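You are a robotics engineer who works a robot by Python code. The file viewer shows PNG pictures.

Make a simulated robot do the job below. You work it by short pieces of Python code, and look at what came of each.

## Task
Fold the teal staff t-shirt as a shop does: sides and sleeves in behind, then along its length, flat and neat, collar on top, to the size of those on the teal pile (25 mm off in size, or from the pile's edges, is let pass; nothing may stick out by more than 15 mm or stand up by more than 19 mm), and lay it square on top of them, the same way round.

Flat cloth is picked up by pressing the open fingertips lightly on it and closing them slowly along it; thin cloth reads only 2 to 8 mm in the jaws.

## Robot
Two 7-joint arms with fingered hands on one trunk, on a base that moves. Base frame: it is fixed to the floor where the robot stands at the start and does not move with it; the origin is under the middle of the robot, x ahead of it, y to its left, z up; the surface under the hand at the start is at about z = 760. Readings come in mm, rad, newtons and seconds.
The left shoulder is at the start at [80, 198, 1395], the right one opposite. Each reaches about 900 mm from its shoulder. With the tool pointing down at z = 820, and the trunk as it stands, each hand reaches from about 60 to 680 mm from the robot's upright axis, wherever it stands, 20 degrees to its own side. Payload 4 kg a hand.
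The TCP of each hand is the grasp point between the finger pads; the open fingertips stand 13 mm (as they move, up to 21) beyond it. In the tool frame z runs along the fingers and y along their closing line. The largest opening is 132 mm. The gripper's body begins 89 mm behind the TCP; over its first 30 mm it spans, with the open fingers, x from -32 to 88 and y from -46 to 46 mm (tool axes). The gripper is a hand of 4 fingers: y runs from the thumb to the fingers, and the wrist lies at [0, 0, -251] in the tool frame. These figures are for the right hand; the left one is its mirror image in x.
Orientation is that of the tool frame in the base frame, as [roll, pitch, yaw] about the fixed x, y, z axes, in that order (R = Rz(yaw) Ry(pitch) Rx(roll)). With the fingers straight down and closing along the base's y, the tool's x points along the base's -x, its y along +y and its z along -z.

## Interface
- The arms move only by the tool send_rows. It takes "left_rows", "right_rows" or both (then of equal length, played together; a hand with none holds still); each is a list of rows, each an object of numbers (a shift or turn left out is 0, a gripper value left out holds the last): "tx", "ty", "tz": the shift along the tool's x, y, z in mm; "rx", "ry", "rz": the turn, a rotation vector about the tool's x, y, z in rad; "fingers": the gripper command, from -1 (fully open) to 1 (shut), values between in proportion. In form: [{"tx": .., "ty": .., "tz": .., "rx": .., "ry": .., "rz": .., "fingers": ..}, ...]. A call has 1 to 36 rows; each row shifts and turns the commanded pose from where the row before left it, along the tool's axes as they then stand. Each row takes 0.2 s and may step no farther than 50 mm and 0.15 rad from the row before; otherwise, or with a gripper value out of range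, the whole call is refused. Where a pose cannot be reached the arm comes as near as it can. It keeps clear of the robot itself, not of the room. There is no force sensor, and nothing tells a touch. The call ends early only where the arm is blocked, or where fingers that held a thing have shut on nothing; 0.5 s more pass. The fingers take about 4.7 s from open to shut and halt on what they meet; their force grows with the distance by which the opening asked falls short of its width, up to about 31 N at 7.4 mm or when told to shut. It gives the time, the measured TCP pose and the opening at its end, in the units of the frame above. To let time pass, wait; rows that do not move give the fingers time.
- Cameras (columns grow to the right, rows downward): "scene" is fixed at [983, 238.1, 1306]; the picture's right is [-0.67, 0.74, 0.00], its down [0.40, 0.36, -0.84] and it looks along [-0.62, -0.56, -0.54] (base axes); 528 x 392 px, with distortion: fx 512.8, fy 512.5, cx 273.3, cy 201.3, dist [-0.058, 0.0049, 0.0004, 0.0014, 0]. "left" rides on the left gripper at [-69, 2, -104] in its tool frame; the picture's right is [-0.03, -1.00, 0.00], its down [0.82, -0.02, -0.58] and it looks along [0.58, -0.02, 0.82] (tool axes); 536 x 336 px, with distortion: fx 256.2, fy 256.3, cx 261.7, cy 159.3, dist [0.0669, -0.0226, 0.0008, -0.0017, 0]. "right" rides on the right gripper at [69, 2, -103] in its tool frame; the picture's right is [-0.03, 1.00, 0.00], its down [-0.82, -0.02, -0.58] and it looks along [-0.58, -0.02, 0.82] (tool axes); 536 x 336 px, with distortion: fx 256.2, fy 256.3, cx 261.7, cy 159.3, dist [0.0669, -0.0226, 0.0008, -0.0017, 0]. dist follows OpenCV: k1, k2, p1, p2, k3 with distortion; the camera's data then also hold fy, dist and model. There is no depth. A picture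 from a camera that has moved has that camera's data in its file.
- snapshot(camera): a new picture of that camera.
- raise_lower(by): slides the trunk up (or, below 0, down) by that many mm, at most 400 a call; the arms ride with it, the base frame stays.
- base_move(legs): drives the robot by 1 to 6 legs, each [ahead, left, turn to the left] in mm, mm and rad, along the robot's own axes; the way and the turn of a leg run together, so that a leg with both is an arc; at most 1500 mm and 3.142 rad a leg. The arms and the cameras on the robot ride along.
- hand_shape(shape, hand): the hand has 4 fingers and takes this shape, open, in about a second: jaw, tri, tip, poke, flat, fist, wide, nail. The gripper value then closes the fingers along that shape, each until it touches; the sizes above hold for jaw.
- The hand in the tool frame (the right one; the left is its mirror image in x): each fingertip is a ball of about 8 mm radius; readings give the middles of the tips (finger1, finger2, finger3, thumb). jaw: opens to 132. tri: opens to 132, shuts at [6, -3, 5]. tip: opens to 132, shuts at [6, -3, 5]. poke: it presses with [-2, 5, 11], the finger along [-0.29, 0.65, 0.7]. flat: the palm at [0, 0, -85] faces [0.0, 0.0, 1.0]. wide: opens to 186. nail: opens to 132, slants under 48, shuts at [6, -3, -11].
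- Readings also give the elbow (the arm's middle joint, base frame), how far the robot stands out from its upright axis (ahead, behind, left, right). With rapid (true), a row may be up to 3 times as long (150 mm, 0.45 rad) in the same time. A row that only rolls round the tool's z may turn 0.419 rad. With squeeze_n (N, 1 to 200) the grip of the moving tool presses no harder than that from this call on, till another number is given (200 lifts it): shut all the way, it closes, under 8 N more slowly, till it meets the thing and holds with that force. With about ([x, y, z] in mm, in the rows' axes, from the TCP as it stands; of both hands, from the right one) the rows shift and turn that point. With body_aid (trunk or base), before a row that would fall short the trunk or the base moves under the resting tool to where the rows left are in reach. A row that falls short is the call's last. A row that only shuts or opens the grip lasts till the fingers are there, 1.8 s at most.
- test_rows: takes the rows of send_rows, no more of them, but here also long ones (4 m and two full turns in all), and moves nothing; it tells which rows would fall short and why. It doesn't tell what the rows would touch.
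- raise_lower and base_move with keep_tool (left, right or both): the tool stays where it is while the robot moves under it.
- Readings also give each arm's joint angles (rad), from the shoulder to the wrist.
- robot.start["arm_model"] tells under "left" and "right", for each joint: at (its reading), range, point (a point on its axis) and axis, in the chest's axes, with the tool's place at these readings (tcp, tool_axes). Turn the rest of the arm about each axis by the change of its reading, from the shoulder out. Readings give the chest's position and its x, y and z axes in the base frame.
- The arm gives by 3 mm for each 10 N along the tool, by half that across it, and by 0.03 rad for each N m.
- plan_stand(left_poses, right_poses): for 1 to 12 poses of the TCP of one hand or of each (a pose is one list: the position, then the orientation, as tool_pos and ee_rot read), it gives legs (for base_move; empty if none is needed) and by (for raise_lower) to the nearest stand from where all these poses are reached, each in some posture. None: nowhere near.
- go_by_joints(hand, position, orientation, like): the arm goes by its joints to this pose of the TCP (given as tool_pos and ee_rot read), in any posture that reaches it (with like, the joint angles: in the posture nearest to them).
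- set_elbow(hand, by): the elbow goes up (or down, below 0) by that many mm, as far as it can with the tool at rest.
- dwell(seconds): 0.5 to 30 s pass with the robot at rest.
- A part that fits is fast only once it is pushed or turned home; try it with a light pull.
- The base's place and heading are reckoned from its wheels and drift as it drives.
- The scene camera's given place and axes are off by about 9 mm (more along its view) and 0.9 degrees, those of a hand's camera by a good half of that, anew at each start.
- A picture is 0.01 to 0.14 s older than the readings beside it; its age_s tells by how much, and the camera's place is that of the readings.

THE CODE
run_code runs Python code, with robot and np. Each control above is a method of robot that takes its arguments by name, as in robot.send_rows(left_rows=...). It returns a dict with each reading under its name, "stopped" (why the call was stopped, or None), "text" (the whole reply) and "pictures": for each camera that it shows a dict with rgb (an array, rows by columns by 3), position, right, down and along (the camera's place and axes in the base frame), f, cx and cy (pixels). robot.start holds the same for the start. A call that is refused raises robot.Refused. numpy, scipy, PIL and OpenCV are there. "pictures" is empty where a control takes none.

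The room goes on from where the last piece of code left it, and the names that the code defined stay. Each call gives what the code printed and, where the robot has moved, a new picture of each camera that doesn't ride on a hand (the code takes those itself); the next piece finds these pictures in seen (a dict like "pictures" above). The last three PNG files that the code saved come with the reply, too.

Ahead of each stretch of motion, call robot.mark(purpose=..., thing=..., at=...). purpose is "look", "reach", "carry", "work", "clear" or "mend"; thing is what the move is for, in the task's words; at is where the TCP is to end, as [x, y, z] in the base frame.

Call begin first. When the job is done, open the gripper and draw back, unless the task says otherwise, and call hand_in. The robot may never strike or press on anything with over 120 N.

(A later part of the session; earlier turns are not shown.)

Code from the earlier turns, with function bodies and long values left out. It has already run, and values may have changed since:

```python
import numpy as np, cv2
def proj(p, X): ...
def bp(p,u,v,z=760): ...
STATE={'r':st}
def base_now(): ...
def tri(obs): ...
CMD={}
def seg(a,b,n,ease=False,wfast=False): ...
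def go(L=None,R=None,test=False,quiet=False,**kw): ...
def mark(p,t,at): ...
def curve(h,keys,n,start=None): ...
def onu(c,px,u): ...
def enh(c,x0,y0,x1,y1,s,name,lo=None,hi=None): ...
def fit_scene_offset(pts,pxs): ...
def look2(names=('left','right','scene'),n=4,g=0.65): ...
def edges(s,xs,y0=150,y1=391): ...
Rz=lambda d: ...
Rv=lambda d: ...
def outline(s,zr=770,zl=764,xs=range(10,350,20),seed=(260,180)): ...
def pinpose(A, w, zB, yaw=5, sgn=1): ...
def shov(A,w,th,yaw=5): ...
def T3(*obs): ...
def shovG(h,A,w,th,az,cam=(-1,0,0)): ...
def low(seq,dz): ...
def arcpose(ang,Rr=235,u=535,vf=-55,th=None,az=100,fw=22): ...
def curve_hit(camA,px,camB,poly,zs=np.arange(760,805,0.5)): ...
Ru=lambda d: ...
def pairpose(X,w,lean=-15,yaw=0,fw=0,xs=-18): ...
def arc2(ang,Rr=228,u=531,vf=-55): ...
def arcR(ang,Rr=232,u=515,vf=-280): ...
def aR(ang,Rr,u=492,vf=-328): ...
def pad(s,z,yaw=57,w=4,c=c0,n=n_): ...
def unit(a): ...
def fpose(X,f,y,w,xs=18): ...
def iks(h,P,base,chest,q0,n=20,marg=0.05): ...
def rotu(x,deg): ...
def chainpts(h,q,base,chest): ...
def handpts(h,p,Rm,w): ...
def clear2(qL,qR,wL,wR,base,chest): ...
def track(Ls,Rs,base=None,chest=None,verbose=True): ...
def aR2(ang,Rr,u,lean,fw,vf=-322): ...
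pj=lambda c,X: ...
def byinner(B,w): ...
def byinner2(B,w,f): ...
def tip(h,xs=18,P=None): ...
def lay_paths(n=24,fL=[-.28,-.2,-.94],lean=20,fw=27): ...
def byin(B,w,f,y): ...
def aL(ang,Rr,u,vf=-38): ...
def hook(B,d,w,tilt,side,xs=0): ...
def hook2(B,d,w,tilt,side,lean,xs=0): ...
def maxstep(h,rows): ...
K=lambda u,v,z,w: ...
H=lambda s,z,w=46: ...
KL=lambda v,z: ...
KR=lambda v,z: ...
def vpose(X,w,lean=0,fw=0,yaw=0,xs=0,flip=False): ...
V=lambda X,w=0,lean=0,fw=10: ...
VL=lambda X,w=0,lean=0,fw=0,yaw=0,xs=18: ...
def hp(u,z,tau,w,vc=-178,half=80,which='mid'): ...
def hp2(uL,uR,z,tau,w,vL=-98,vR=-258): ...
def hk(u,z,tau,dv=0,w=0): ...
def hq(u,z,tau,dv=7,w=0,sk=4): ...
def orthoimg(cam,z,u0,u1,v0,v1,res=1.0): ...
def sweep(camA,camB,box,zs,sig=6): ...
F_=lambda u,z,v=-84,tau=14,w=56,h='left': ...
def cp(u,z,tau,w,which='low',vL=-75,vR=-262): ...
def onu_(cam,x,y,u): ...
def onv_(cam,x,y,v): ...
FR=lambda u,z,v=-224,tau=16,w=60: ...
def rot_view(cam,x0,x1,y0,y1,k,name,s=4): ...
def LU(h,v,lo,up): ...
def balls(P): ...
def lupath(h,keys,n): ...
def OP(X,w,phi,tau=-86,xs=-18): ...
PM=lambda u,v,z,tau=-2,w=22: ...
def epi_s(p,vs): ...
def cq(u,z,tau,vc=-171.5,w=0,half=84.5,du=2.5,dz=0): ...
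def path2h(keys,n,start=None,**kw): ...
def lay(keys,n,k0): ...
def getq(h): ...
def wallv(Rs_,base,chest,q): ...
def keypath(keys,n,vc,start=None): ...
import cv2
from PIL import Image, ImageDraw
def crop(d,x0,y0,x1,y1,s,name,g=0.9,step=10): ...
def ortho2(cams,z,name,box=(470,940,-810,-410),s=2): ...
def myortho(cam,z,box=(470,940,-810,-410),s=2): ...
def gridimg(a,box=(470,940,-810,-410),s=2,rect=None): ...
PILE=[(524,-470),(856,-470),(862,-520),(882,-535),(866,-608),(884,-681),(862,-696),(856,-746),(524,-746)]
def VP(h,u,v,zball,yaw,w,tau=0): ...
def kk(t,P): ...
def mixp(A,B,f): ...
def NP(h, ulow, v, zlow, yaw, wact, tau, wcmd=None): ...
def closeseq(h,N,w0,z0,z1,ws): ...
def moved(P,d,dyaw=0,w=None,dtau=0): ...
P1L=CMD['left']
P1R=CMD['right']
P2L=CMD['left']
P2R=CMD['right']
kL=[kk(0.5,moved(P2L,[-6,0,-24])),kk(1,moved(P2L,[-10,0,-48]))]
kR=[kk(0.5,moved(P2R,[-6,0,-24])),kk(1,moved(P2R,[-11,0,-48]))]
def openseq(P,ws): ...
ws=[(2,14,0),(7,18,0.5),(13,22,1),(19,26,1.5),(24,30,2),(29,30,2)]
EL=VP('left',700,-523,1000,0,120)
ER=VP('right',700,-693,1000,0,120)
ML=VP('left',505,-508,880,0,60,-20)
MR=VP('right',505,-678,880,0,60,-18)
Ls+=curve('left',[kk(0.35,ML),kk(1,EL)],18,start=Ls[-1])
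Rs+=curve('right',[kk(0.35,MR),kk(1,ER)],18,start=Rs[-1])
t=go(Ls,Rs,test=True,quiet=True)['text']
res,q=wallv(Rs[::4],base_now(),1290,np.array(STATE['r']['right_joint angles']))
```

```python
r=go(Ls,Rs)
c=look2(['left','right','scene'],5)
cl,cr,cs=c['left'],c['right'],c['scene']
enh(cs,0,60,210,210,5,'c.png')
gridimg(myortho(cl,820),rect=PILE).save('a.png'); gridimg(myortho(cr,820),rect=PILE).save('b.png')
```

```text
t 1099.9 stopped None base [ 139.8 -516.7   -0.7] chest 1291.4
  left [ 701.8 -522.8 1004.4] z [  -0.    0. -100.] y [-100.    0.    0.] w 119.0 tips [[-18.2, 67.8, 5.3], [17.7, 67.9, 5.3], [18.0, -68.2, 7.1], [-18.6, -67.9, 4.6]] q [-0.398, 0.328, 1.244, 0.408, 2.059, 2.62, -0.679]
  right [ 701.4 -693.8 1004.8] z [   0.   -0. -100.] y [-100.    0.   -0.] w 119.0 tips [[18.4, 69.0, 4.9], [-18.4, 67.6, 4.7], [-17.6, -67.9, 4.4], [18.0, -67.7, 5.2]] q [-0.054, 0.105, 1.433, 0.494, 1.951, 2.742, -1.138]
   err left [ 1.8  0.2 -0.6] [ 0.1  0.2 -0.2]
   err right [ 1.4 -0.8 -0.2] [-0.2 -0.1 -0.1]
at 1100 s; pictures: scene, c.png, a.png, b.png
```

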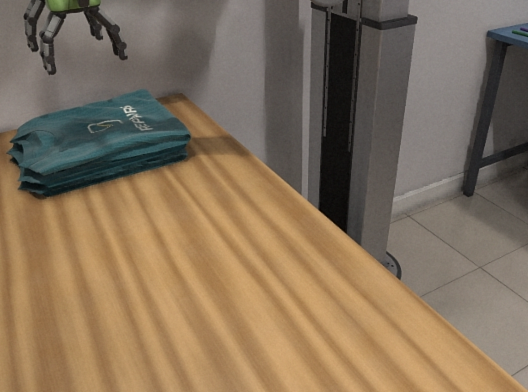

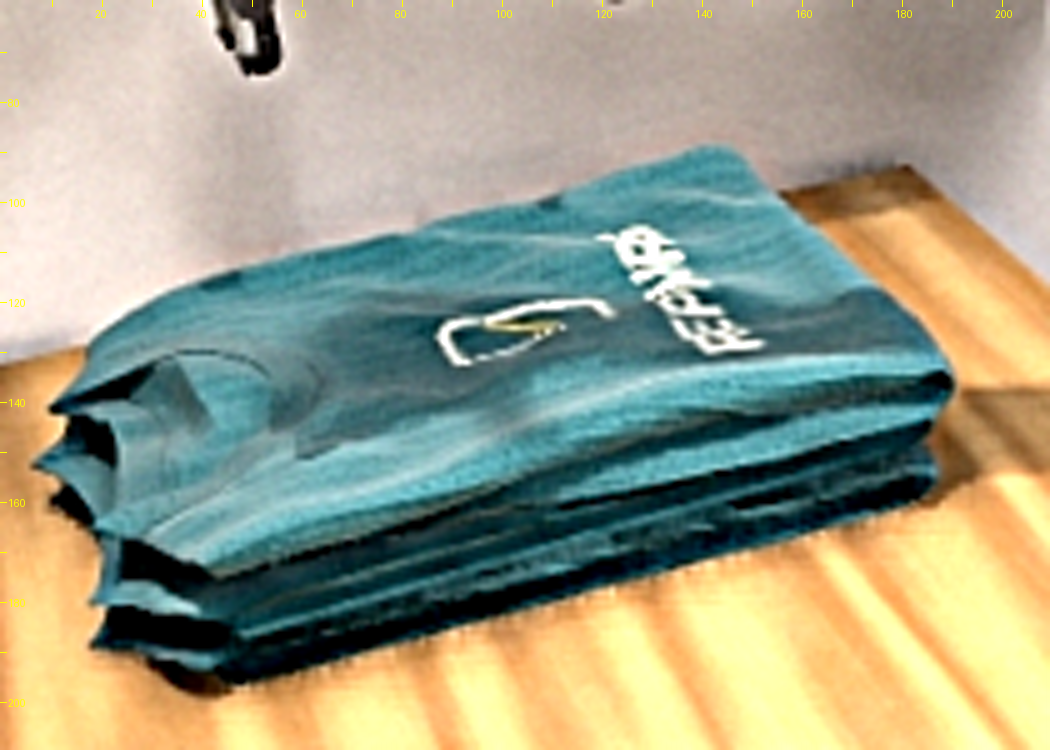

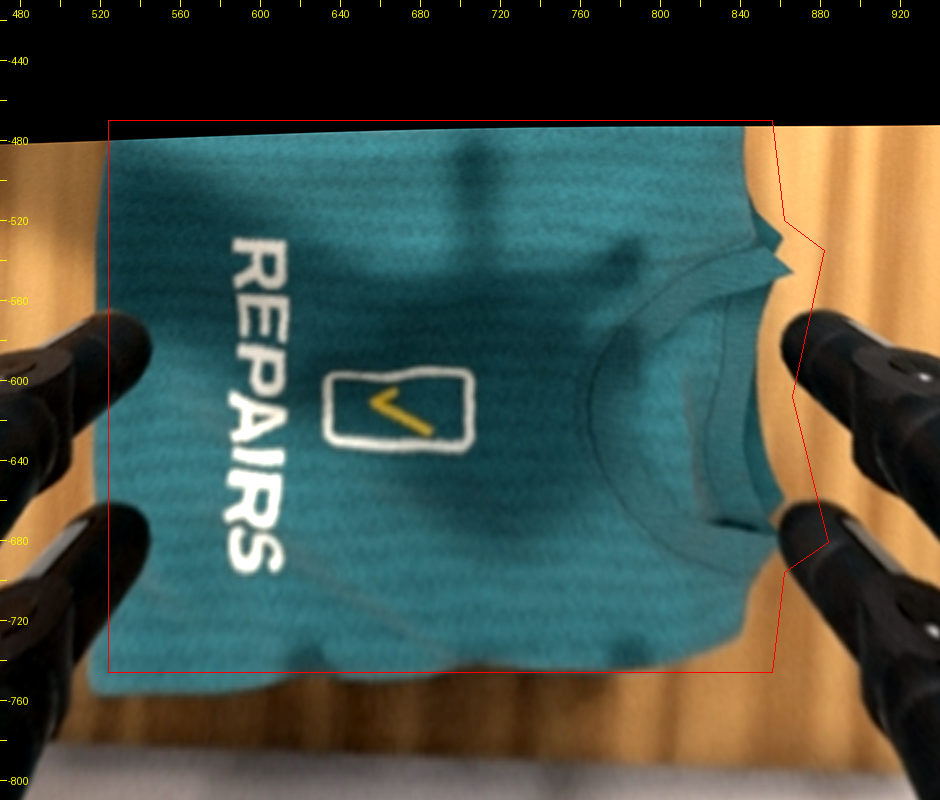

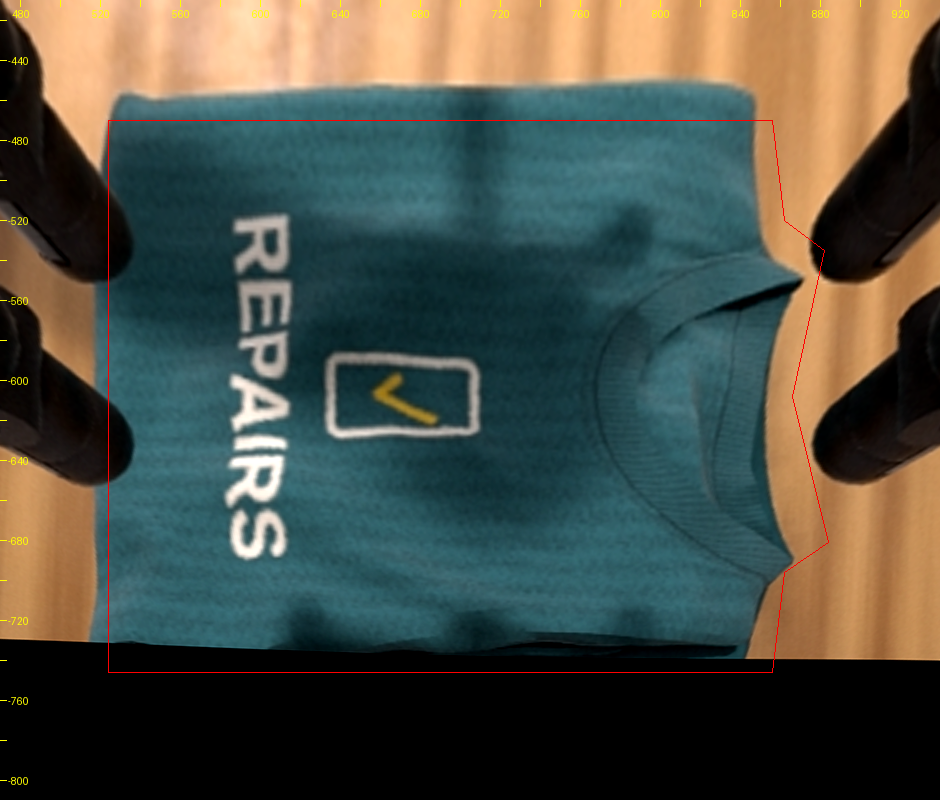

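```python
c=look2(['left','right'],10); cl,cr=c['left'],c['right']
box=(505,885,-770,-440)
zs=np.arange(796,850,1.0)
def gray(cam,z):
    a=myortho(cam,z,box,1).astype(np.float32); m=(a.sum(-1)>0)
    g=np.log(a.mean(-1)+10); return g-cv2.GaussianBlur(g,(0,0),6),m
sc=[]
for z in zs:
    a,ma=gray(cl,z); b,mb=gray(cr,z)
    a=cv2.GaussianBlur(a,(0,0),1.0); b=cv2.GaussianBlur(b,(0,0),1.0)
    s=9
    n=cv2.GaussianBlur(a*b,(0,0),s)/np.sqrt(cv2.GaussianBlur(a*a,(0,0),s)*cv2.GaussianBlur(b*b,(0,0),s)+1e-12)
    n[~(ma&mb)]=-1; sc.append(n)
sc=np.array(sc); H=zs[sc.argmax(0)]; Q=sc.max(0)
print('     '+' '.join('%4d'%u for u in range(525,880,20)))
for v in range(-485,-745,-20):
    print(v,' '.join(('%4d'%H[-440-v,u-505]) if Q[-440-v,u-505]>0.45 else '   .' for u in range(525,880,20)))
```

```text
525  545  565  585  605  625  645  665  685  705  725  745  765  785  805  825  845  865
-485    .    .  844  844  845  813    .  847    .  846  845    .  803    .  814    .    .    .
-505    .    .    .    .  830    .    .    .    .  847  832    .    .  833    .    .    .    .
-525    .    .  828  829  830  831  834  835  835  833  831  831  831  833  829  803    .    .
-545    .  797  826  828  828  828  836  838  838  833  832  832  830  829  827  816    .    .
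-565    .    .  820  826  826  827    .    .  824    .  828  831  830  828    .  816    .    .
-585    .    .    .  824  827  828  828  828  825  824  825  827  828    .  819    .    .    .
-605    .    .    .  828  828  827  827  827  825  825  824  811    .    .  818    .    .    .
-625    .    .  831  826  826  825  824  826  826  826  825  836  837    .  841    .  835    .
-645    .    .  814  828  828  828  825  827  827  827  827  826    .  834  833  830  817  809
-665    .    .  814  829  831  832    .  826  825  826  827  826    .  832    .    .    .  800
-685    .    .    .  826  827  828  832    .  813  826  828  827  828  830  830    .    .    .
-705    .    .    .  827  827    .  841  842    .    .    .  837    .    .    .    .    .    .
-725    .  842  841  840  837    .  833  833  830  826  825    .    .    .    .    .    .    .
at 1100 s; pictures: left.png, right.png
```

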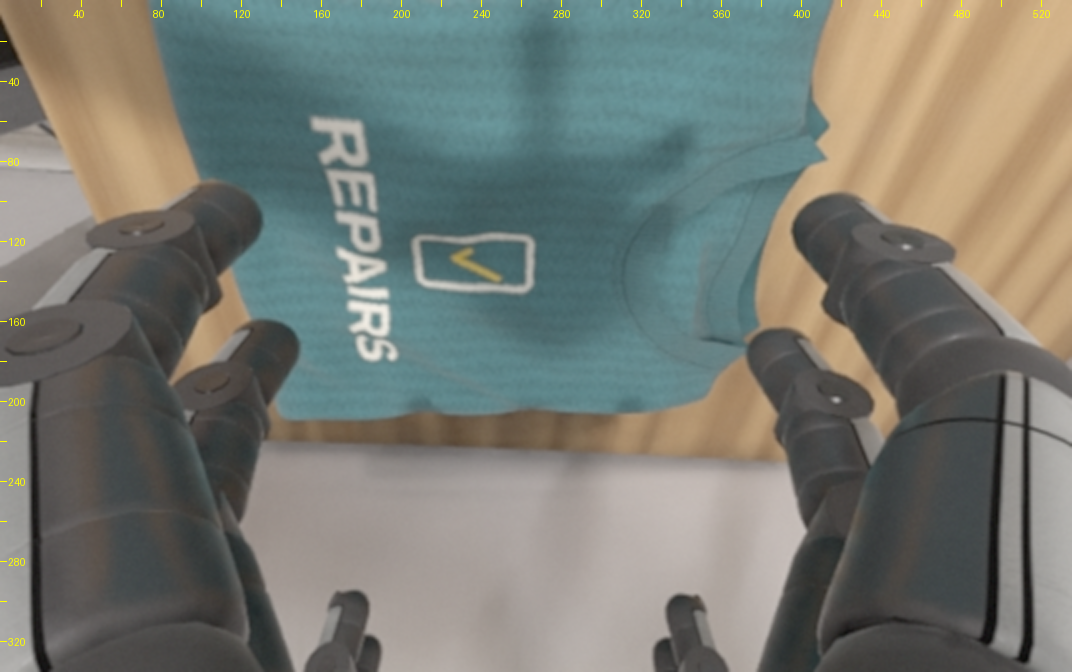

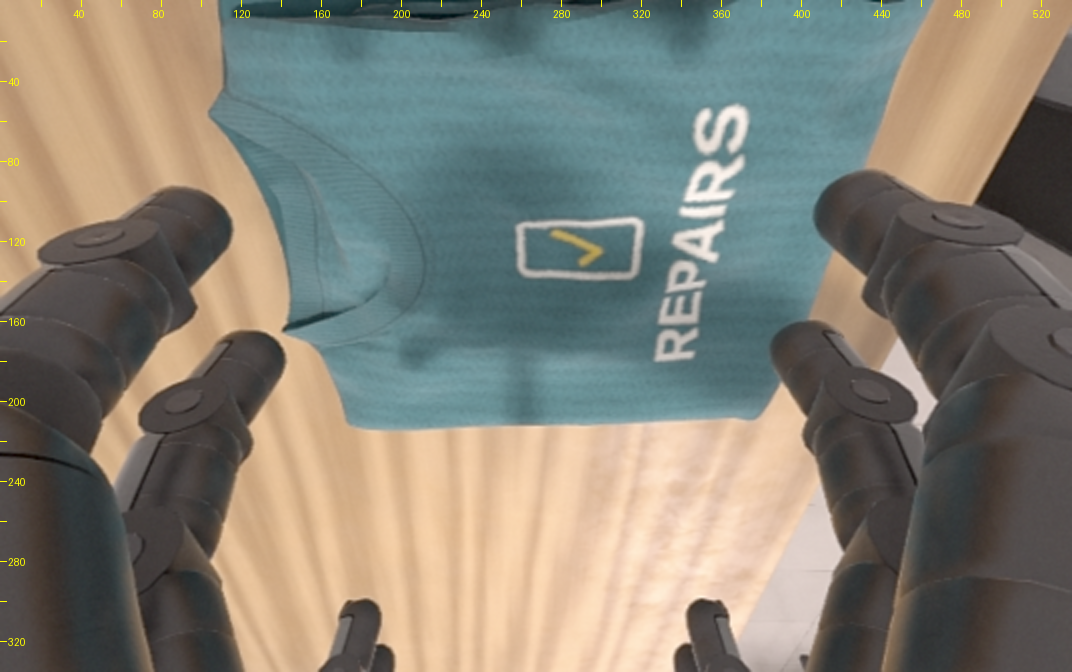

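```python
from scipy import ndimage as ndi
def hmap(cA,cB,box,zs,sig=7,hp=5,lam=0.02):
    def gray(cam,z):
        a=myortho(cam,z,box,1).astype(np.float32)
        teal=((a[...,2]>a[...,0]*1.12)&(a[...,1]>55))|((a.min(-1)>150)&(a[...,2]>a[...,0]*0.9))
        m=ndi.binary_erosion(ndi.binary_closing(teal,iterations=3),iterations=2).astype(np.float32)
        g=np.log(a[...,1]+10)
        g=np.clip(g,None,np.percentile(g[m>0],90)+0.15)
        lo=cv2.GaussianBlur(g*m,(0,0),hp)/(cv2.GaussianBlur(m,(0,0),hp)+1e-3)
        h=cv2.GaussianBlur((g-lo)*m,(0,0),sigmaX=2.0,sigmaY=0.8)
        return np.tanh(h/0.025)*m,m
    sc=[]
    for z in zs:
        a,ma=gray(cA,z); b,mb=gray(cB,z); m=ma*mb; a=a*m; b=b*m
        G=lambda x: cv2.GaussianBlur(x,(0,0),sigmaX=sig*1.4,sigmaY=sig)
        n=G(a*b)/np.sqrt(G(a*a)*G(b*b)+1e-6)*np.clip(G(m)*1.3,0,1)
        sc.append(n)
    sc=np.array(sc)[:,::3,::3]
    C=-sc; Z=len(zs); D=lam*np.abs(zs[:,None]-zs[None,:])**1.5*0.5
    tot=np.zeros_like(C)
    for ax in (1,2):
        for sg in (1,-1):
            Cc=np.moveaxis(C,ax,1)[:,::sg]; L=np.zeros_like(Cc); L[:,0]=Cc[:,0]
            for i in range(1,Cc.shape[1]):
                p=L[:,i-1]; mm=(p[None]+D[:,:,None]).min(1); L[:,i]=Cc[:,i]+mm-p.min(0)
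            tot+=np.moveaxis(L[:,::sg],1,ax)
    k=tot.argmin(0)
    return zs[k],np.take_along_axis(sc,k[None],0)[0]
box=(505,885,-770,-440); zs=np.arange(800,850,1.0)
H,Q=hmap(cl,cr,box,zs,lam=0.12)
def prmap(H,Q,thr=0.25,us=range(535,870,15),vs=range(-485,-735,-12)):
    print('     '+' '.join('%3d'%u for u in us))
    for v in vs:
        print(v,' '.join(('%3d'%(H[(-440-v)//3,(u-505)//3]-800)) if Q[(-440-v)//3,(u-505)//3]>thr else '  .' for u in us))
prmap(H,Q)
for nm,a,b in [('Lneck',(412,78),(141,164)),('Rneck',(373,170),(104,56)),('R a',(155,59),(346,179)),('R b',(180,60),(327,180)),('box',(207,119),(316,137)),('box',(266,117),(259,136))]:
    print(nm,tri([(cl,a),(cr,b)]))
```

```text
535 550 565 580 595 610 625 640 655 670 685 700 715 730 745 760 775 790 805 820 835 850 865
-485  32  34  35  36  38  40  41  42  42  42  41  40  38  37  35  33  33  34  35  34   .   .   .
-497  31  32  33  34  36  38  39  40  40  40  39  38  36  33  31  31  32  33  33  31  28   .   .
-509  31  30  30  31  32  33  34  35  35  36  35  34  33  31  30  31  33  33  32  30  27   .   .
-521  29  28  28  28  30  32  32  34  34  35  35  34  32  31  30  31  33  33  31  28  25   .   .
-533  13  27  27  27   .  32  32  34  36  37  36  34  32  31  31  31  31  30  28  25  22  21   .
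-545  12  25  25  37   .   .  35  35  37  38  38  34  32  32  31  31  30  29  26  23  18  17  16
-557  10  22  21  22   .   .  34  35  36  37  36  34  30  31  31  31  30  25  22  16  17  17   .
-569   7  19  20  21  24  24  34  35  35  24  21  28  27  28  30  30  29  25  19  16  17  16   .
-581   6  19  20  21  24  27  33  35  35  25  25  25  25  25  27  28  29  22  19  17  16  12   .
-593   6  19  20  23  27  27  29  28  28  25  25  24  24  23  25  26  28   .  19  17  15   5   .
-605   6  19  21  26  28  28  27  28  28  25  25  24  23  23  24  24  29  24  21  15   1   1   .
-617   7  19  20  25  27  26  24  24  25  26  25  25  24  24  24  25  36  30  29   .   1   1   .
-629   9  20  20  23  26  26  24  24  26  27  27  26  25  25  25  26  37  30  31  32   .   1   .
-641  11  11  22  25  27  28  25  25  26  27  27  28  27  26  26  26  30  32  32  32  30  17   .
-653  15  26  26  27  29  31  31  28  26  27  27  27  28  27  26  26  31  32  32  32  32   .   .
-665   7  26  27  27  29  32  33  33  27  25  25  26  27  27  26  26  29  31  32  31  33   .   .
-677   7   7  27  27  27  29  32  33  31  26  25  25  27  27  26  27  29  30  31  29  23  20   .
-689   7   7  33  28  27  28  30  32  32   .  26  26  27  28  27  27  29  30  30  28  26  18   .
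-701   .  33  33  31  29  29  31  32  42  36   .  27  30  30  29  29  30  30  30  27  25   .   .
-713  10  23  34  33  32  34  35  35  35  36  37  36  35  33  33  33  32  33  32  16  14  11   .
-725  11  11  37  35  35  36  36  36  35  35  35  35  35  37  37  35  33  33  31  13  12   .   .
Lneck (array([ 871.7, -547.3,  812.6]), [2.4, 2.4])
Rneck (array([ 871.3, -686.8,  802.4]), [4.0, 4.0])
R a (array([ 590.6, -527.3,  829.9]), [0.2, 0.2])
R b (array([ 616.4, -527. ,  831.2]), [0.5, 0.5])
box (array([ 636.6, -594. ,  828.2]), [1.2, 1.2])
box (array([ 707.2, -593.2,  821.3]), [1.4, 1.4])
at 1100 s; pictures: none, as the robot has not moved
```

```python
c=look2(['scene'],16); cs=c['scene']
# fit a small offset of the scene camera from points known through the hand cameras
obs=[((590.6,-527.3,829.9),(152,128.5)),((616.4,-527,831.2),(140,130)),((871.7,-547.3,812.6),(18,165.5)),((871.3,-686.8,805),(9.5,141)),((636.6,-594,828.2),(122,122.5)),((707.2,-593.2,823),(92,132)),((882,-535,790),(17.5,180)),((884,-681,790),(6,152))]
E=[]
for P,p in obs:
    q=np.array(proj(cs,np.array(P,float))); E.append(np.array(p)-q[:2]); print(P,np.round(q,1),np.round(E[-1],1))
off=np.median(np.array(E),0); print(off)
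x0,y0,x1,y1,s=20,105,200,200,6
enh(cs,x0,y0,x1,y1,s,'a.png')
im=Image.open('a.png'); dr=ImageDraw.Draw(im)
for u in (540,600,660,720,780,840):
    for z in (761,800,810,820,830,840):
        q=np.array(proj(cs,np.array([u,-470,z],float)))[:2]+off
        X,Y=(q[0]-x0+0.5)*s,(q[1]-y0+0.5)*s
        dr.ellipse([X-2,Y-2,X+2,Y+2],fill=(255,0,0) if z in (761,800) else (255,255,0))
im.save('b.png')
```

```text
(590.6, -527.3, 829.9) [156.8 125.4] [-4.8  3.1]
(616.4, -527, 831.2) [145.4 127.5] [-5.4  2.5]
(871.7, -547.3, 812.6) [ 22.1 160.5] [-4.1  5. ]
(871.3, -686.8, 805) [ 15.3 137.8] [-5.8  3.2]
(636.6, -594, 828.2) [127.6 119.9] [-5.6  2.6]
(707.2, -593.2, 823) [ 96.7 129.2] [-4.7  2.8]
(882, -535, 790) [ 20.6 174.1] [-3.1  5.9]
(884, -681, 790) [ 11.5 146.1] [-5.5  5.9]
[-5.1  3.2]
at 1100 s; pictures: scene.png, a.png, b.png
```

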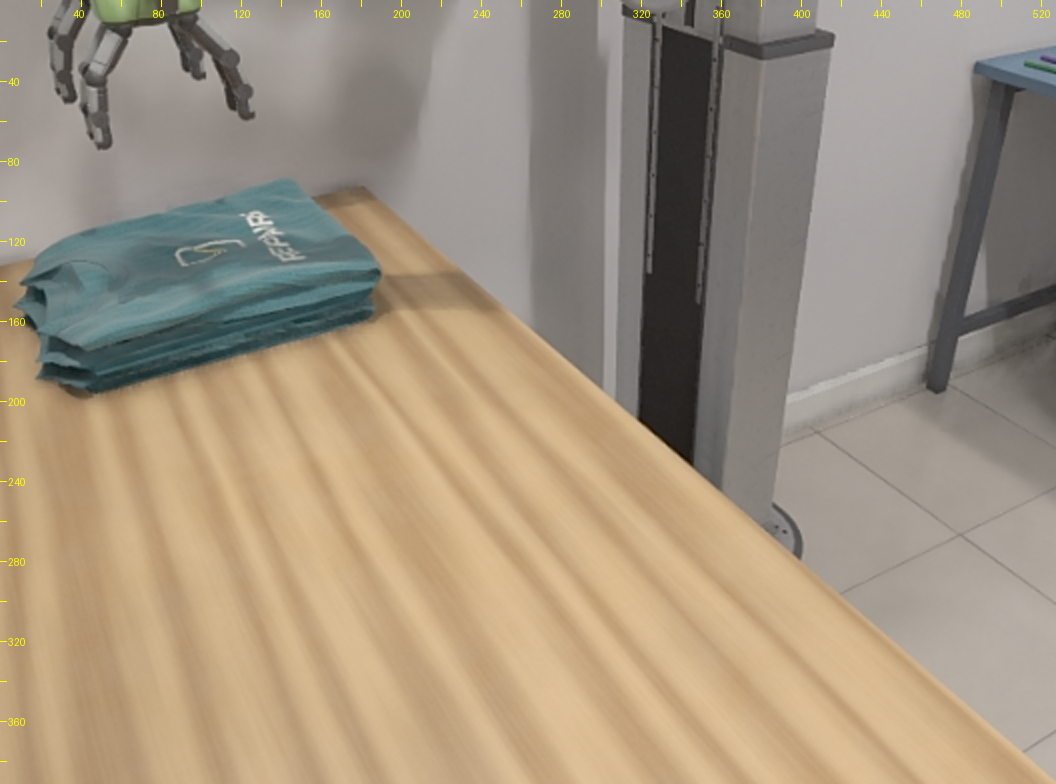

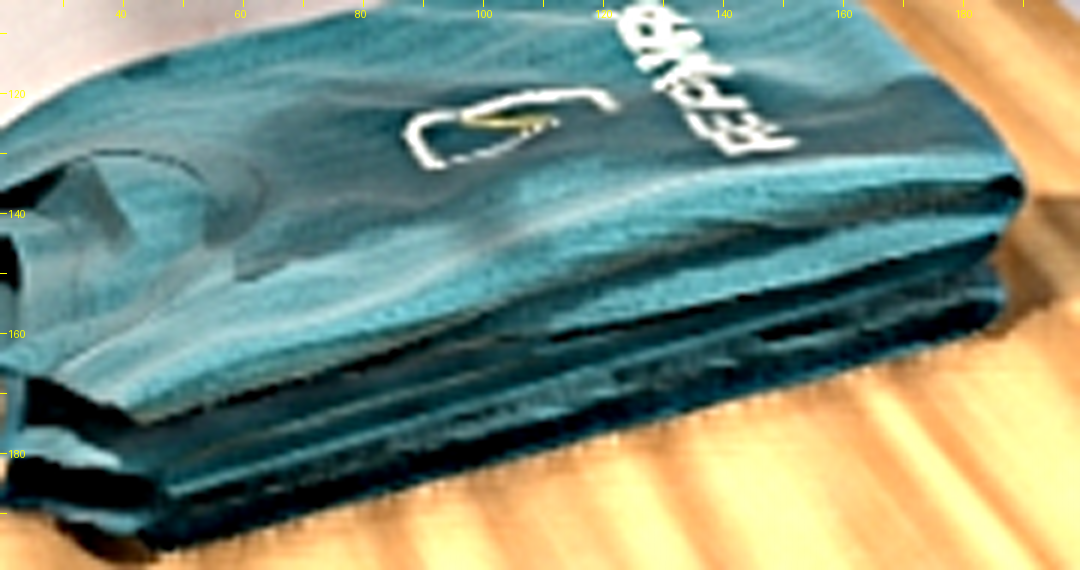

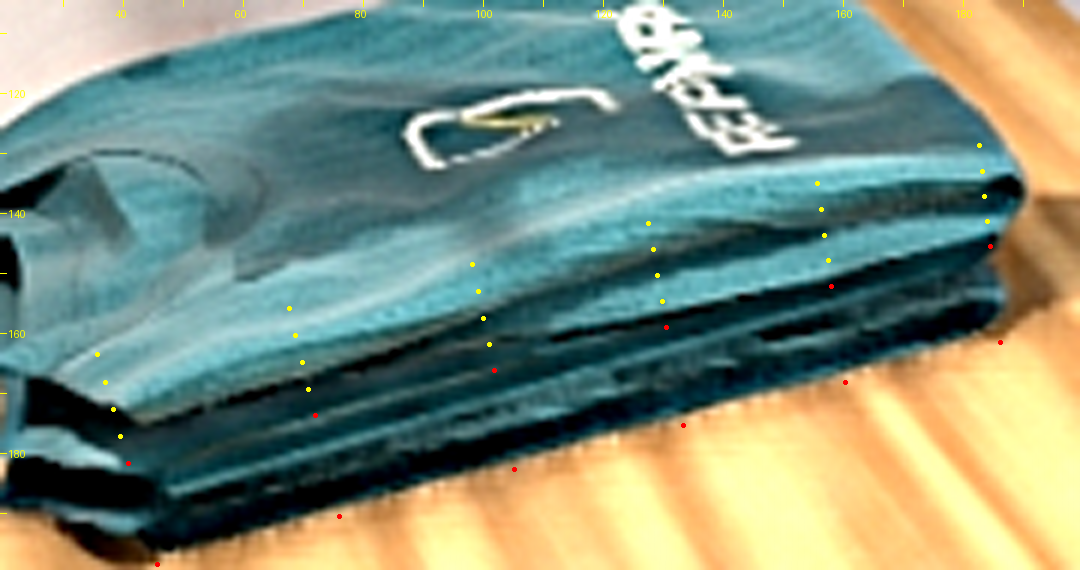

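```python
def S(p): return (p[0]-off[0],p[1]-off[1])
enh(cs,0,80,170,150,6,'a.png')
enh(cl,110,160,390,225,4,'b.png')
enh(cr,90,0,480,60,3,'c.png')
# silhouette of the right edge: cut each scene ray with the fan of the left camera's edge
edge=[(141,208),(160,209),(180,209),(200,207),(212,205),(230,207),(250,206),(265,204),(290,205),(320,205),(340,202),(352,198)]
sil=np.array([(148,90),(143,88.5),(136,90),(125,93.5),(112,98.5),(100,100.5),(85,105.5),(70,108),(55,111.5),(45,114),(35,117.5),(25,122.5),(18,128)])
for e in edge:
    best=None
    for z in np.arange(800,860,0.5):
        P=np.array(bp(cl,*e,z)); q=np.array(proj(cs,P))[:2]+off
        d=q[1]-np.interp(q[0],sil[::-1,0],sil[::-1,1])
        if best is None or abs(d)<best[0]: best=(abs(d),P,d)
    q0=[]
    for z in (820,830,840):
        P=np.array(bp(cl,*e,z)); q=np.array(proj(cs,P))[:2]+off; q0.append(round(float(q[1]-np.interp(q[0],sil[::-1,0],sil[::-1,1])),1))
    print(e,np.round(best[1]),q0)
```

```text
(141, 208) [ 529. -733.  840.] [4.1, 2.1, 0.0]
(160, 209) [ 560. -725.  849.] [6.9, 4.6, 2.2]
(180, 209) [ 586. -730.  844.] [6.0, 3.6, 1.1]
(200, 207) [ 613. -731.  839.] [4.9, 2.4, -0.2]
(212, 205) [ 631. -726.  840.] [4.8, 2.4, -0.1]
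(230, 207) [ 657. -732.  838.] [4.4, 1.9, -0.6]
(250, 206) [ 686. -734.  833.] [3.2, 0.7, -1.8]
(265, 204) [ 708. -726.  836.] [4.2, 1.7, -0.9]
(290, 205) [ 745. -727.  836.] [4.0, 1.5, -1.0]
(320, 205) [ 790. -730.  832.] [3.0, 0.6, -1.8]
(340, 202) [ 821. -729.  826.] [1.4, -0.8, -3.1]
(352, 198) [ 841. -728.  818.] [-0.3, -2.1, -3.9]
at 1100 s; pictures: a.png, b.png, c.png
```

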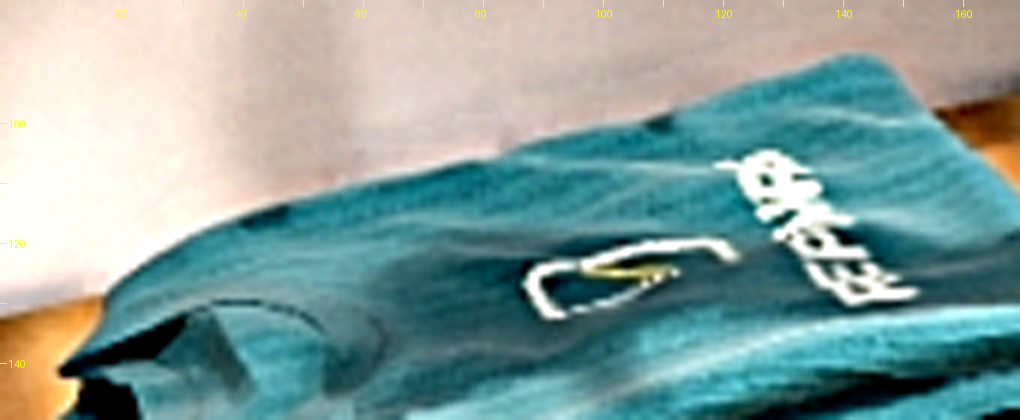

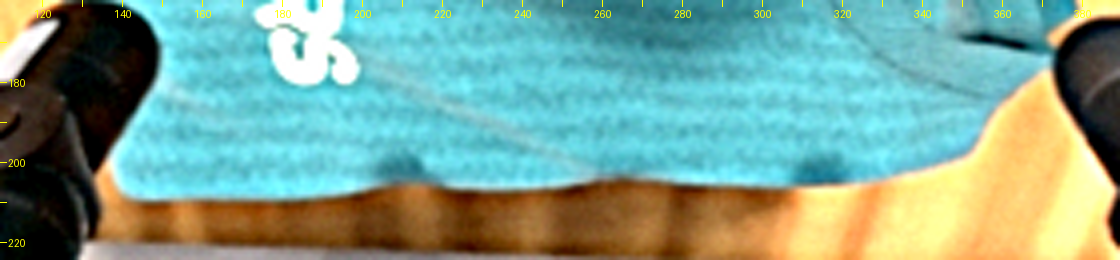

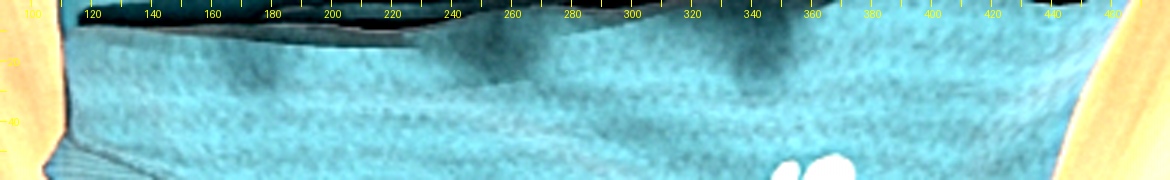

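```python
cs_before=cs
mark('work','teal staff t-shirt',[610,-603,823])
def pat(uL,vL,uR,vR,w,zb,n0=12,zup=862):
    Ls=curve('left',[kk(1,VP('left',uL,vL,zup,0,w))],n0); Rs=curve('right',[kk(1,VP('right',uR,vR,zup,0,w))],n0)
    Ls+=seg(Ls[-1],VP('left',uL,vL,zb,0,w),7,True); Rs+=seg(Rs[-1],VP('right',uR,vR,zb,0,w),7,True)
    Ls+=[Ls[-1]]*2; Rs+=[Rs[-1]]*2
    return Ls,Rs
Ls,Rs=pat(610,-498,608,-709,74,818)
t=go(Ls,Rs,test=True,quiet=True)['text']
res,q=wallv(Rs[::4],base_now(),1291,np.array(STATE['r']['right_joint angles'])); print([x[:2] for x in res])
if 'every row' in t:
    r=go(Ls,Rs)
    c=look2(['left','right','scene'],4)
    cl1,cr1,cs1=c['left'],c['right'],c['scene']
    enh(cs1,0,60,210,210,5,'a.png')
    enh(cl1,0,0,536,336,2,'b.png'); enh(cr1,0,0,536,336,2,'c.png')
else: print(t)
```

```text
every row is in reach
left fingertips at the last pose, as now bent (base frame): [[376.0, -619.0, 818.0], [365.0, -653.0, 818.0], [495.0, -694.0, 817.0], [506.0, -659.0, 818.0]]
right fingertips at the last pose, as now bent (base frame): [[300.0, -854.0, 817.0], [311.0, -820.0, 817.0], [440.0, -861.0, 817.0], [430.0, -895.0, 817.0]]
[(0.0, -769), (0.0, -770), (0.0, -771), (0.0, -771), (0.0, -770), (0.0, -770)]
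t 1104.5 stopped None base [ 139.7 -516.7   -0.7] chest 1290.3
  left [ 612.5 -497.4  824.3] z [   0.   -0. -100.] y [-100.    0.   -0.] w 73.4 tips [[-17.4, 45.0, 4.7], [17.4, 45.2, 4.9], [17.7, -45.9, 5.5], [-18.9, -45.3, 5.3]] q [-0.424, -0.185, 1.047, 0.935, 2.332, 2.25, -0.38]
  right [ 609.2 -708.6  823.5] z [   0.   -0. -100.] y [-100.    0.   -0.] w 73.1 tips [[18.2, 45.0, 5.8], [-18.2, 45.4, 4.8], [-18.1, -45.3, 4.3], [18.4, -44.8, 5.2]] q [-0.024, -0.396, 1.197, 0.988, 2.335, 2.243, -0.784]
   err left [2.5 0.6 1.3] [-0.  -0.1 -0.2]
   err right [1.2 0.4 0.5] [-0.1 -0.  -0.1]
at 1105 s; pictures: scene, a.png, b.png, c.png
```

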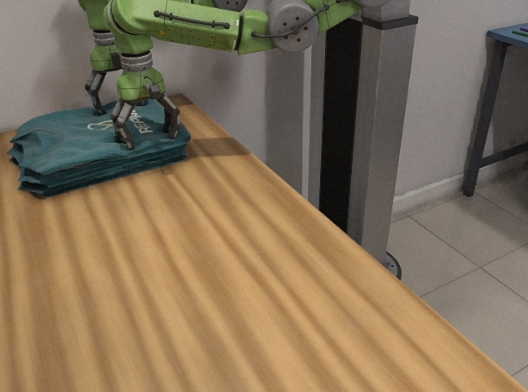

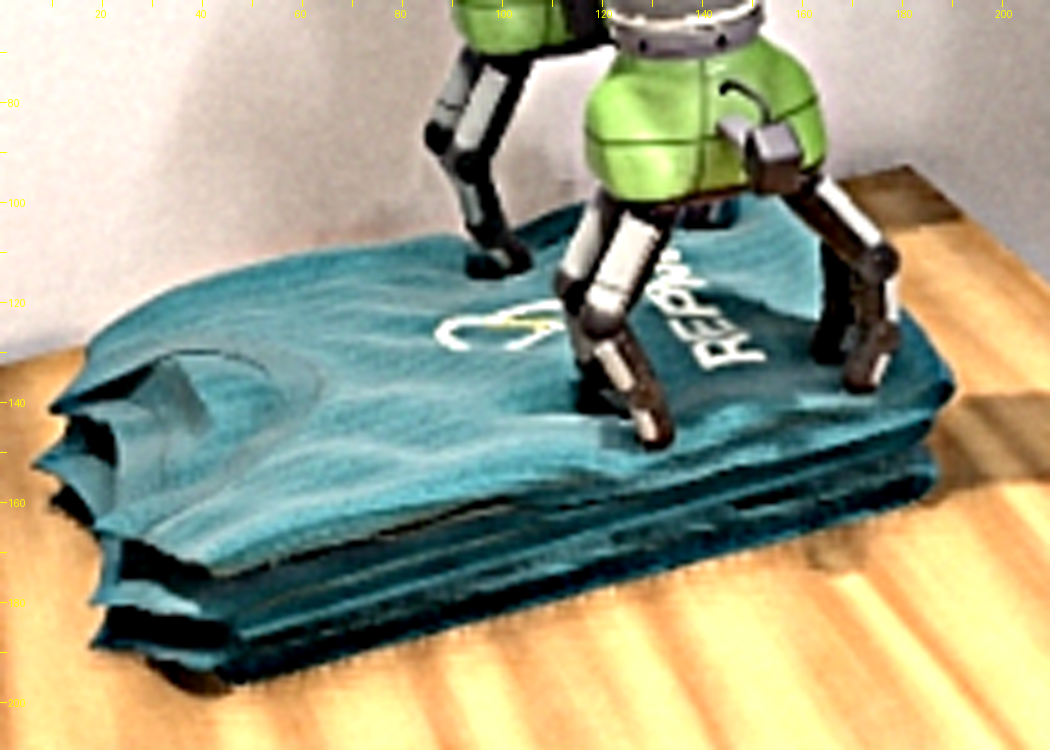

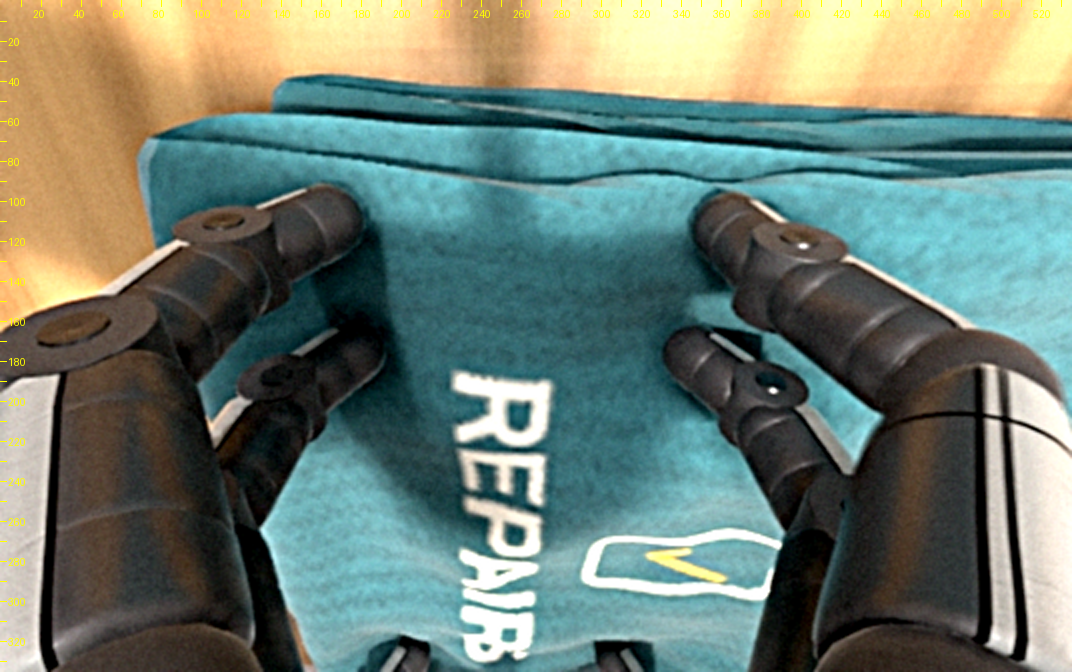

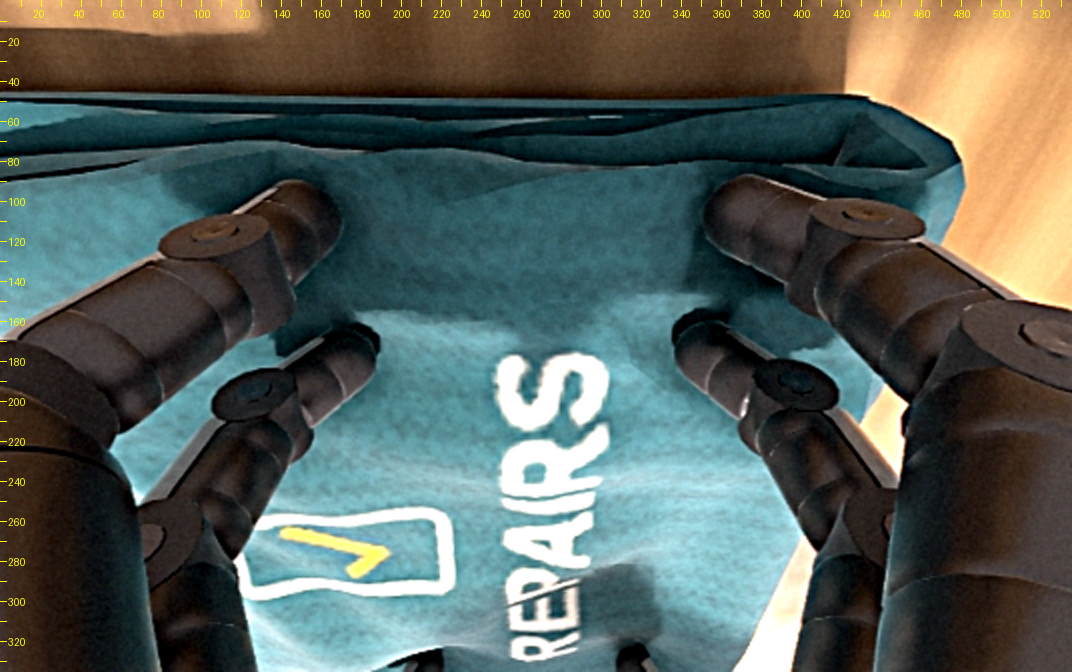

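```python
Ls=seg(CMD['left'],VP('left',610,-498,815,0,74),2,False); Rs=seg(CMD['right'],VP('right',608,-709,814.5,0,74),2,False)
Ls+=[Ls[-1]]*4; Rs+=[Rs[-1]]*4
Ls+=seg(Ls[-1],VP('left',610,-498,862,0,74),7,True); Rs+=seg(Rs[-1],VP('right',608,-709,862,0,74),7,True)
Ls+=seg(Ls[-1],VP('left',690,-498,900,0,74),6,True); Rs+=seg(Rs[-1],VP('right',690,-709,900,0,74),6,True)
r=go(Ls,Rs)
c=look2(['left','right','scene'],8)
cl1,cr1,cs1=c['left'],c['right'],c['scene']
enh(cs1,0,60,210,210,5,'a.png')
enh(cl1,0,0,536,336,2,'b.png'); enh(cr1,0,0,536,336,2,'c.png')
```

```text
t 1109.1 stopped None base [ 139.7 -516.7   -0.7] chest 1290.3
  left [ 691.7 -498.1  905.3] z [   0.    0. -100.] y [-100.    0.   -0.] w 73.1 tips [[-17.4, 45.0, 4.7], [17.4, 45.2, 4.9], [17.7, -45.9, 5.5], [-18.9, -45.3, 5.3]] q [-0.36, 0.157, 1.056, 0.667, 2.229, 2.4, -0.548]
  right [ 690.3 -708.8  904.3] z [   0.   -0. -100.] y [-100.    0.   -0.] w 73.1 tips [[18.2, 45.0, 5.8], [-18.2, 45.4, 4.8], [-18.1, -45.3, 4.3], [18.3, -44.9, 4.4]] q [-0.021, -0.024, 1.223, 0.693, 2.213, 2.423, -0.909]
   err left [ 1.7 -0.1  0.3] [ 0.1 -0.  -0.2]
   err right [ 0.3  0.2 -0.7] [-0.1 -0.  -0.1]
at 1109 s; pictures: scene, a.png, b.png, c.png
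```

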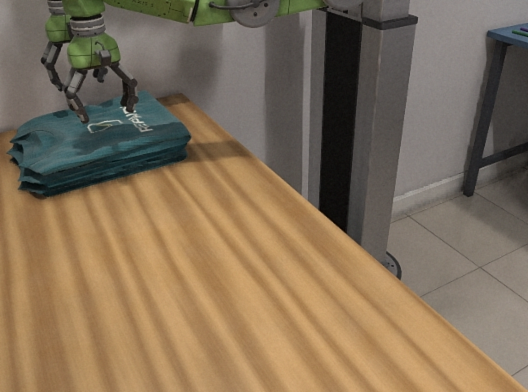

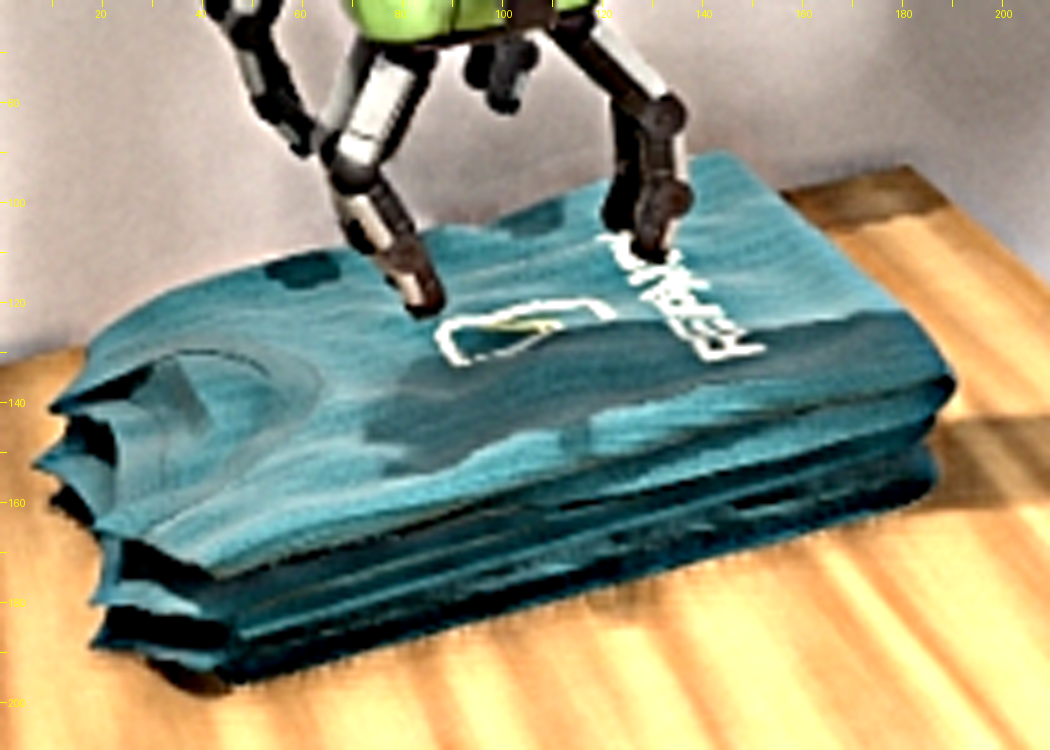

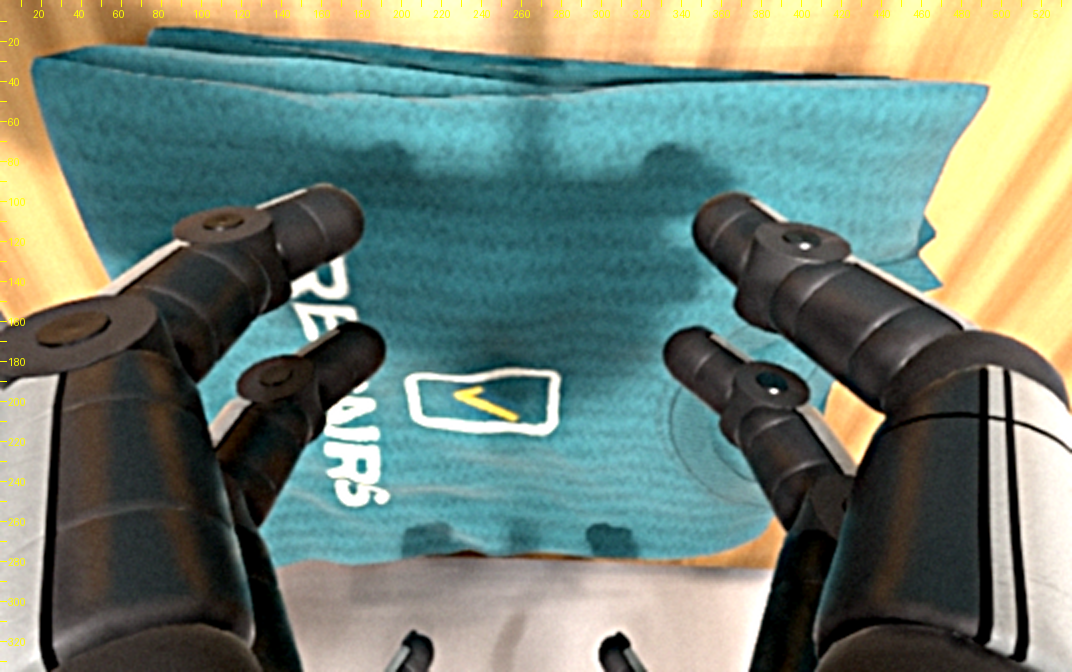

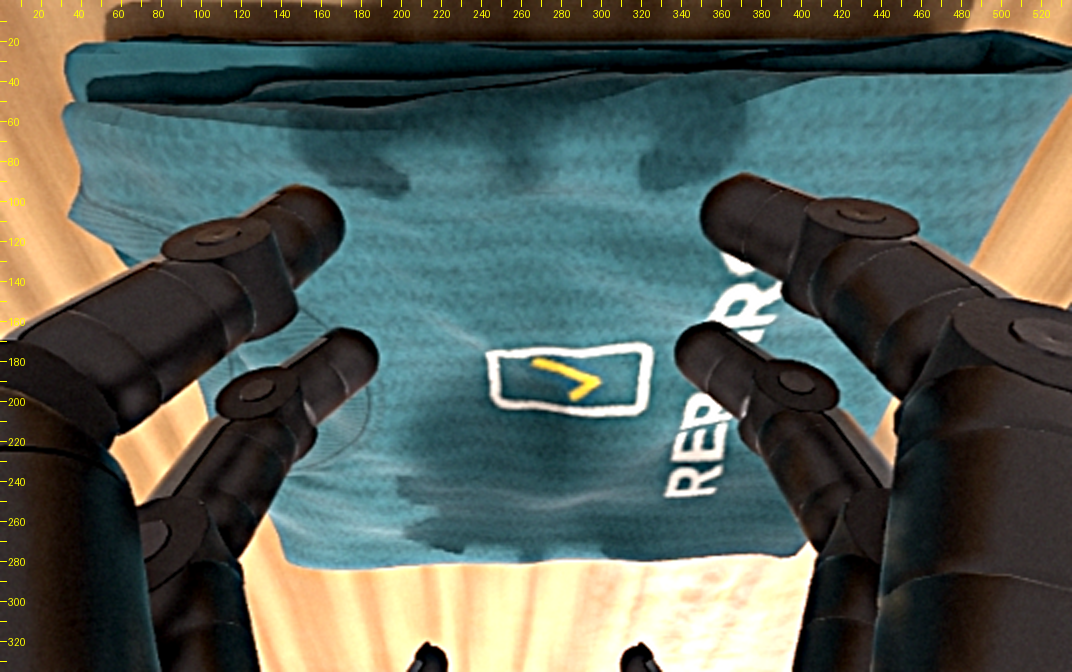

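```python
c=look2(['left','right'],10); cl1,cr1=c['left'],c['right']
box=(505,885,-770,-440); zs=np.arange(800,850,1.0)
H1,Q1=hmap(cl1,cr1,box,zs,lam=0.12,sig=6)
prmap(H1,Q1,0.22,vs=range(-473,-745,-12))
edge=[(142,281),(170,281),(200,279),(232,276),(260,277),(290,278),(320,279),(345,277),(365,271),(380,262)]
gridimg(myortho(cl1,826),rect=PILE).save('a.png'); gridimg(myortho(cr1,826),rect=PILE).save('b.png')
c=look2(['scene'],12); cs1=c['scene']
A=np.vstack([np.array(Image.fromarray(x['rgb'][80:200,0:200]).resize((1000,600),Image.BICUBIC)) for x in (cs_before,cs1)])
Image.fromarray(A).save('c.png')
```

```text
535 550 565 580 595 610 625 640 655 670 685 700 715 730 745 760 775 790 805 820 835 850 865
-473  15  16  23  25  26  28  29  29  29  28  29  29  29  29  30  28  25  10  16   8   6   4   .
-485  15  15  28  29  17  17  29  31  33  33  34  34  33  32  31  30  29  30  16   7   5   2   .
-497  22  28  28  28  29  30  30  29  33  33  33  34  34  33  28  29  29  29  29  21  21   0   .
-509   .  11  26  26   .   .   .  27  27  36  37  37  35  28  27  27   .  29  28  27  26   .   .
-521   .   .   .   .   .   .  27  26  26   .  31  31  29  28  28   6   .   .   2   2   1   .   .
-533   .   .   .   .   .   .  28  33  33  36  37  36  29  29  29  30   .   .   .   .   .   .   .
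-545   .   .   .   .   .   .   8  19  19  35  36  26  29  29  29  28  27   .   .   .   .   .   .
-557   .   .   .   .  25   .  16  19  27  34  34   .  27  28  29  28  14   .   .   .   .   .   .
-569   .   .   .   .  20   .  16  25  26  32  33   .  24  25  20   5   6   .   .   .   .   .   .
-581   .   .   .   .   .   .   .  26  27  27   .  23  22  22  22  10   .   .   .   .   .   .   .
-593   .   .   .   .   .   .  26  27  27  27  22  22  21  20  21  23   .   .   .   .   .   .   .
-605  11  11   .   .   .   .  26  26  26   .  24  22  21  20  21  22   .   .   .   .   .   .   .
-617   .   .   .   .   .   .  22  22  23  24  24  25  21  21  22  22   .   .   .   .   .   .   .
-629   .   .   .   .   .   .  21  22  23  25  25  26   .  23  23  22   .   .   .   .   .   .   .
-641   .   .   .   .  11  19  17  23   2  13  26  13  11  23  23   8  24   .   .   .   .   .   .
-653   .   .   .   .  11  30  11  11  12  12  12  12  12  19  23  23  25  28   .   .   .   .   .
-665   .   .   .   .   .  30  31  33  32  30  28  28  25  25  30  23  25   .   .   .   .   .   .
-677   .   .   .   .   .   .  30  29  29  28  28  28  25  25  24  24   .   .   .   .   .   .   .
-689   .   .   .   .   .   .  13  29  29  28  29  29  13  13  31   9   .   .   0   7   7   .   .
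-701   .  12  29  28  28   .  29  29  30  31  31  27  28  28  28  28   .  22  21  13   5   .   .
-713  14  13  30  30  30  30  29  29  28  31  31  28  29  35  28  31  31  15   7  13   5   5   .
-725  25  15  32  32  32  32  30  26  26  31  32  33   .  35  32  32  33  16  16   7   .   .   .
-737   .   .   .  26  34  33  27  25   .   .   .   .   .   .   .   .   .   .   .   .   .   .   .
at 1109 s; pictures: b.png, scene.png, c.png
```

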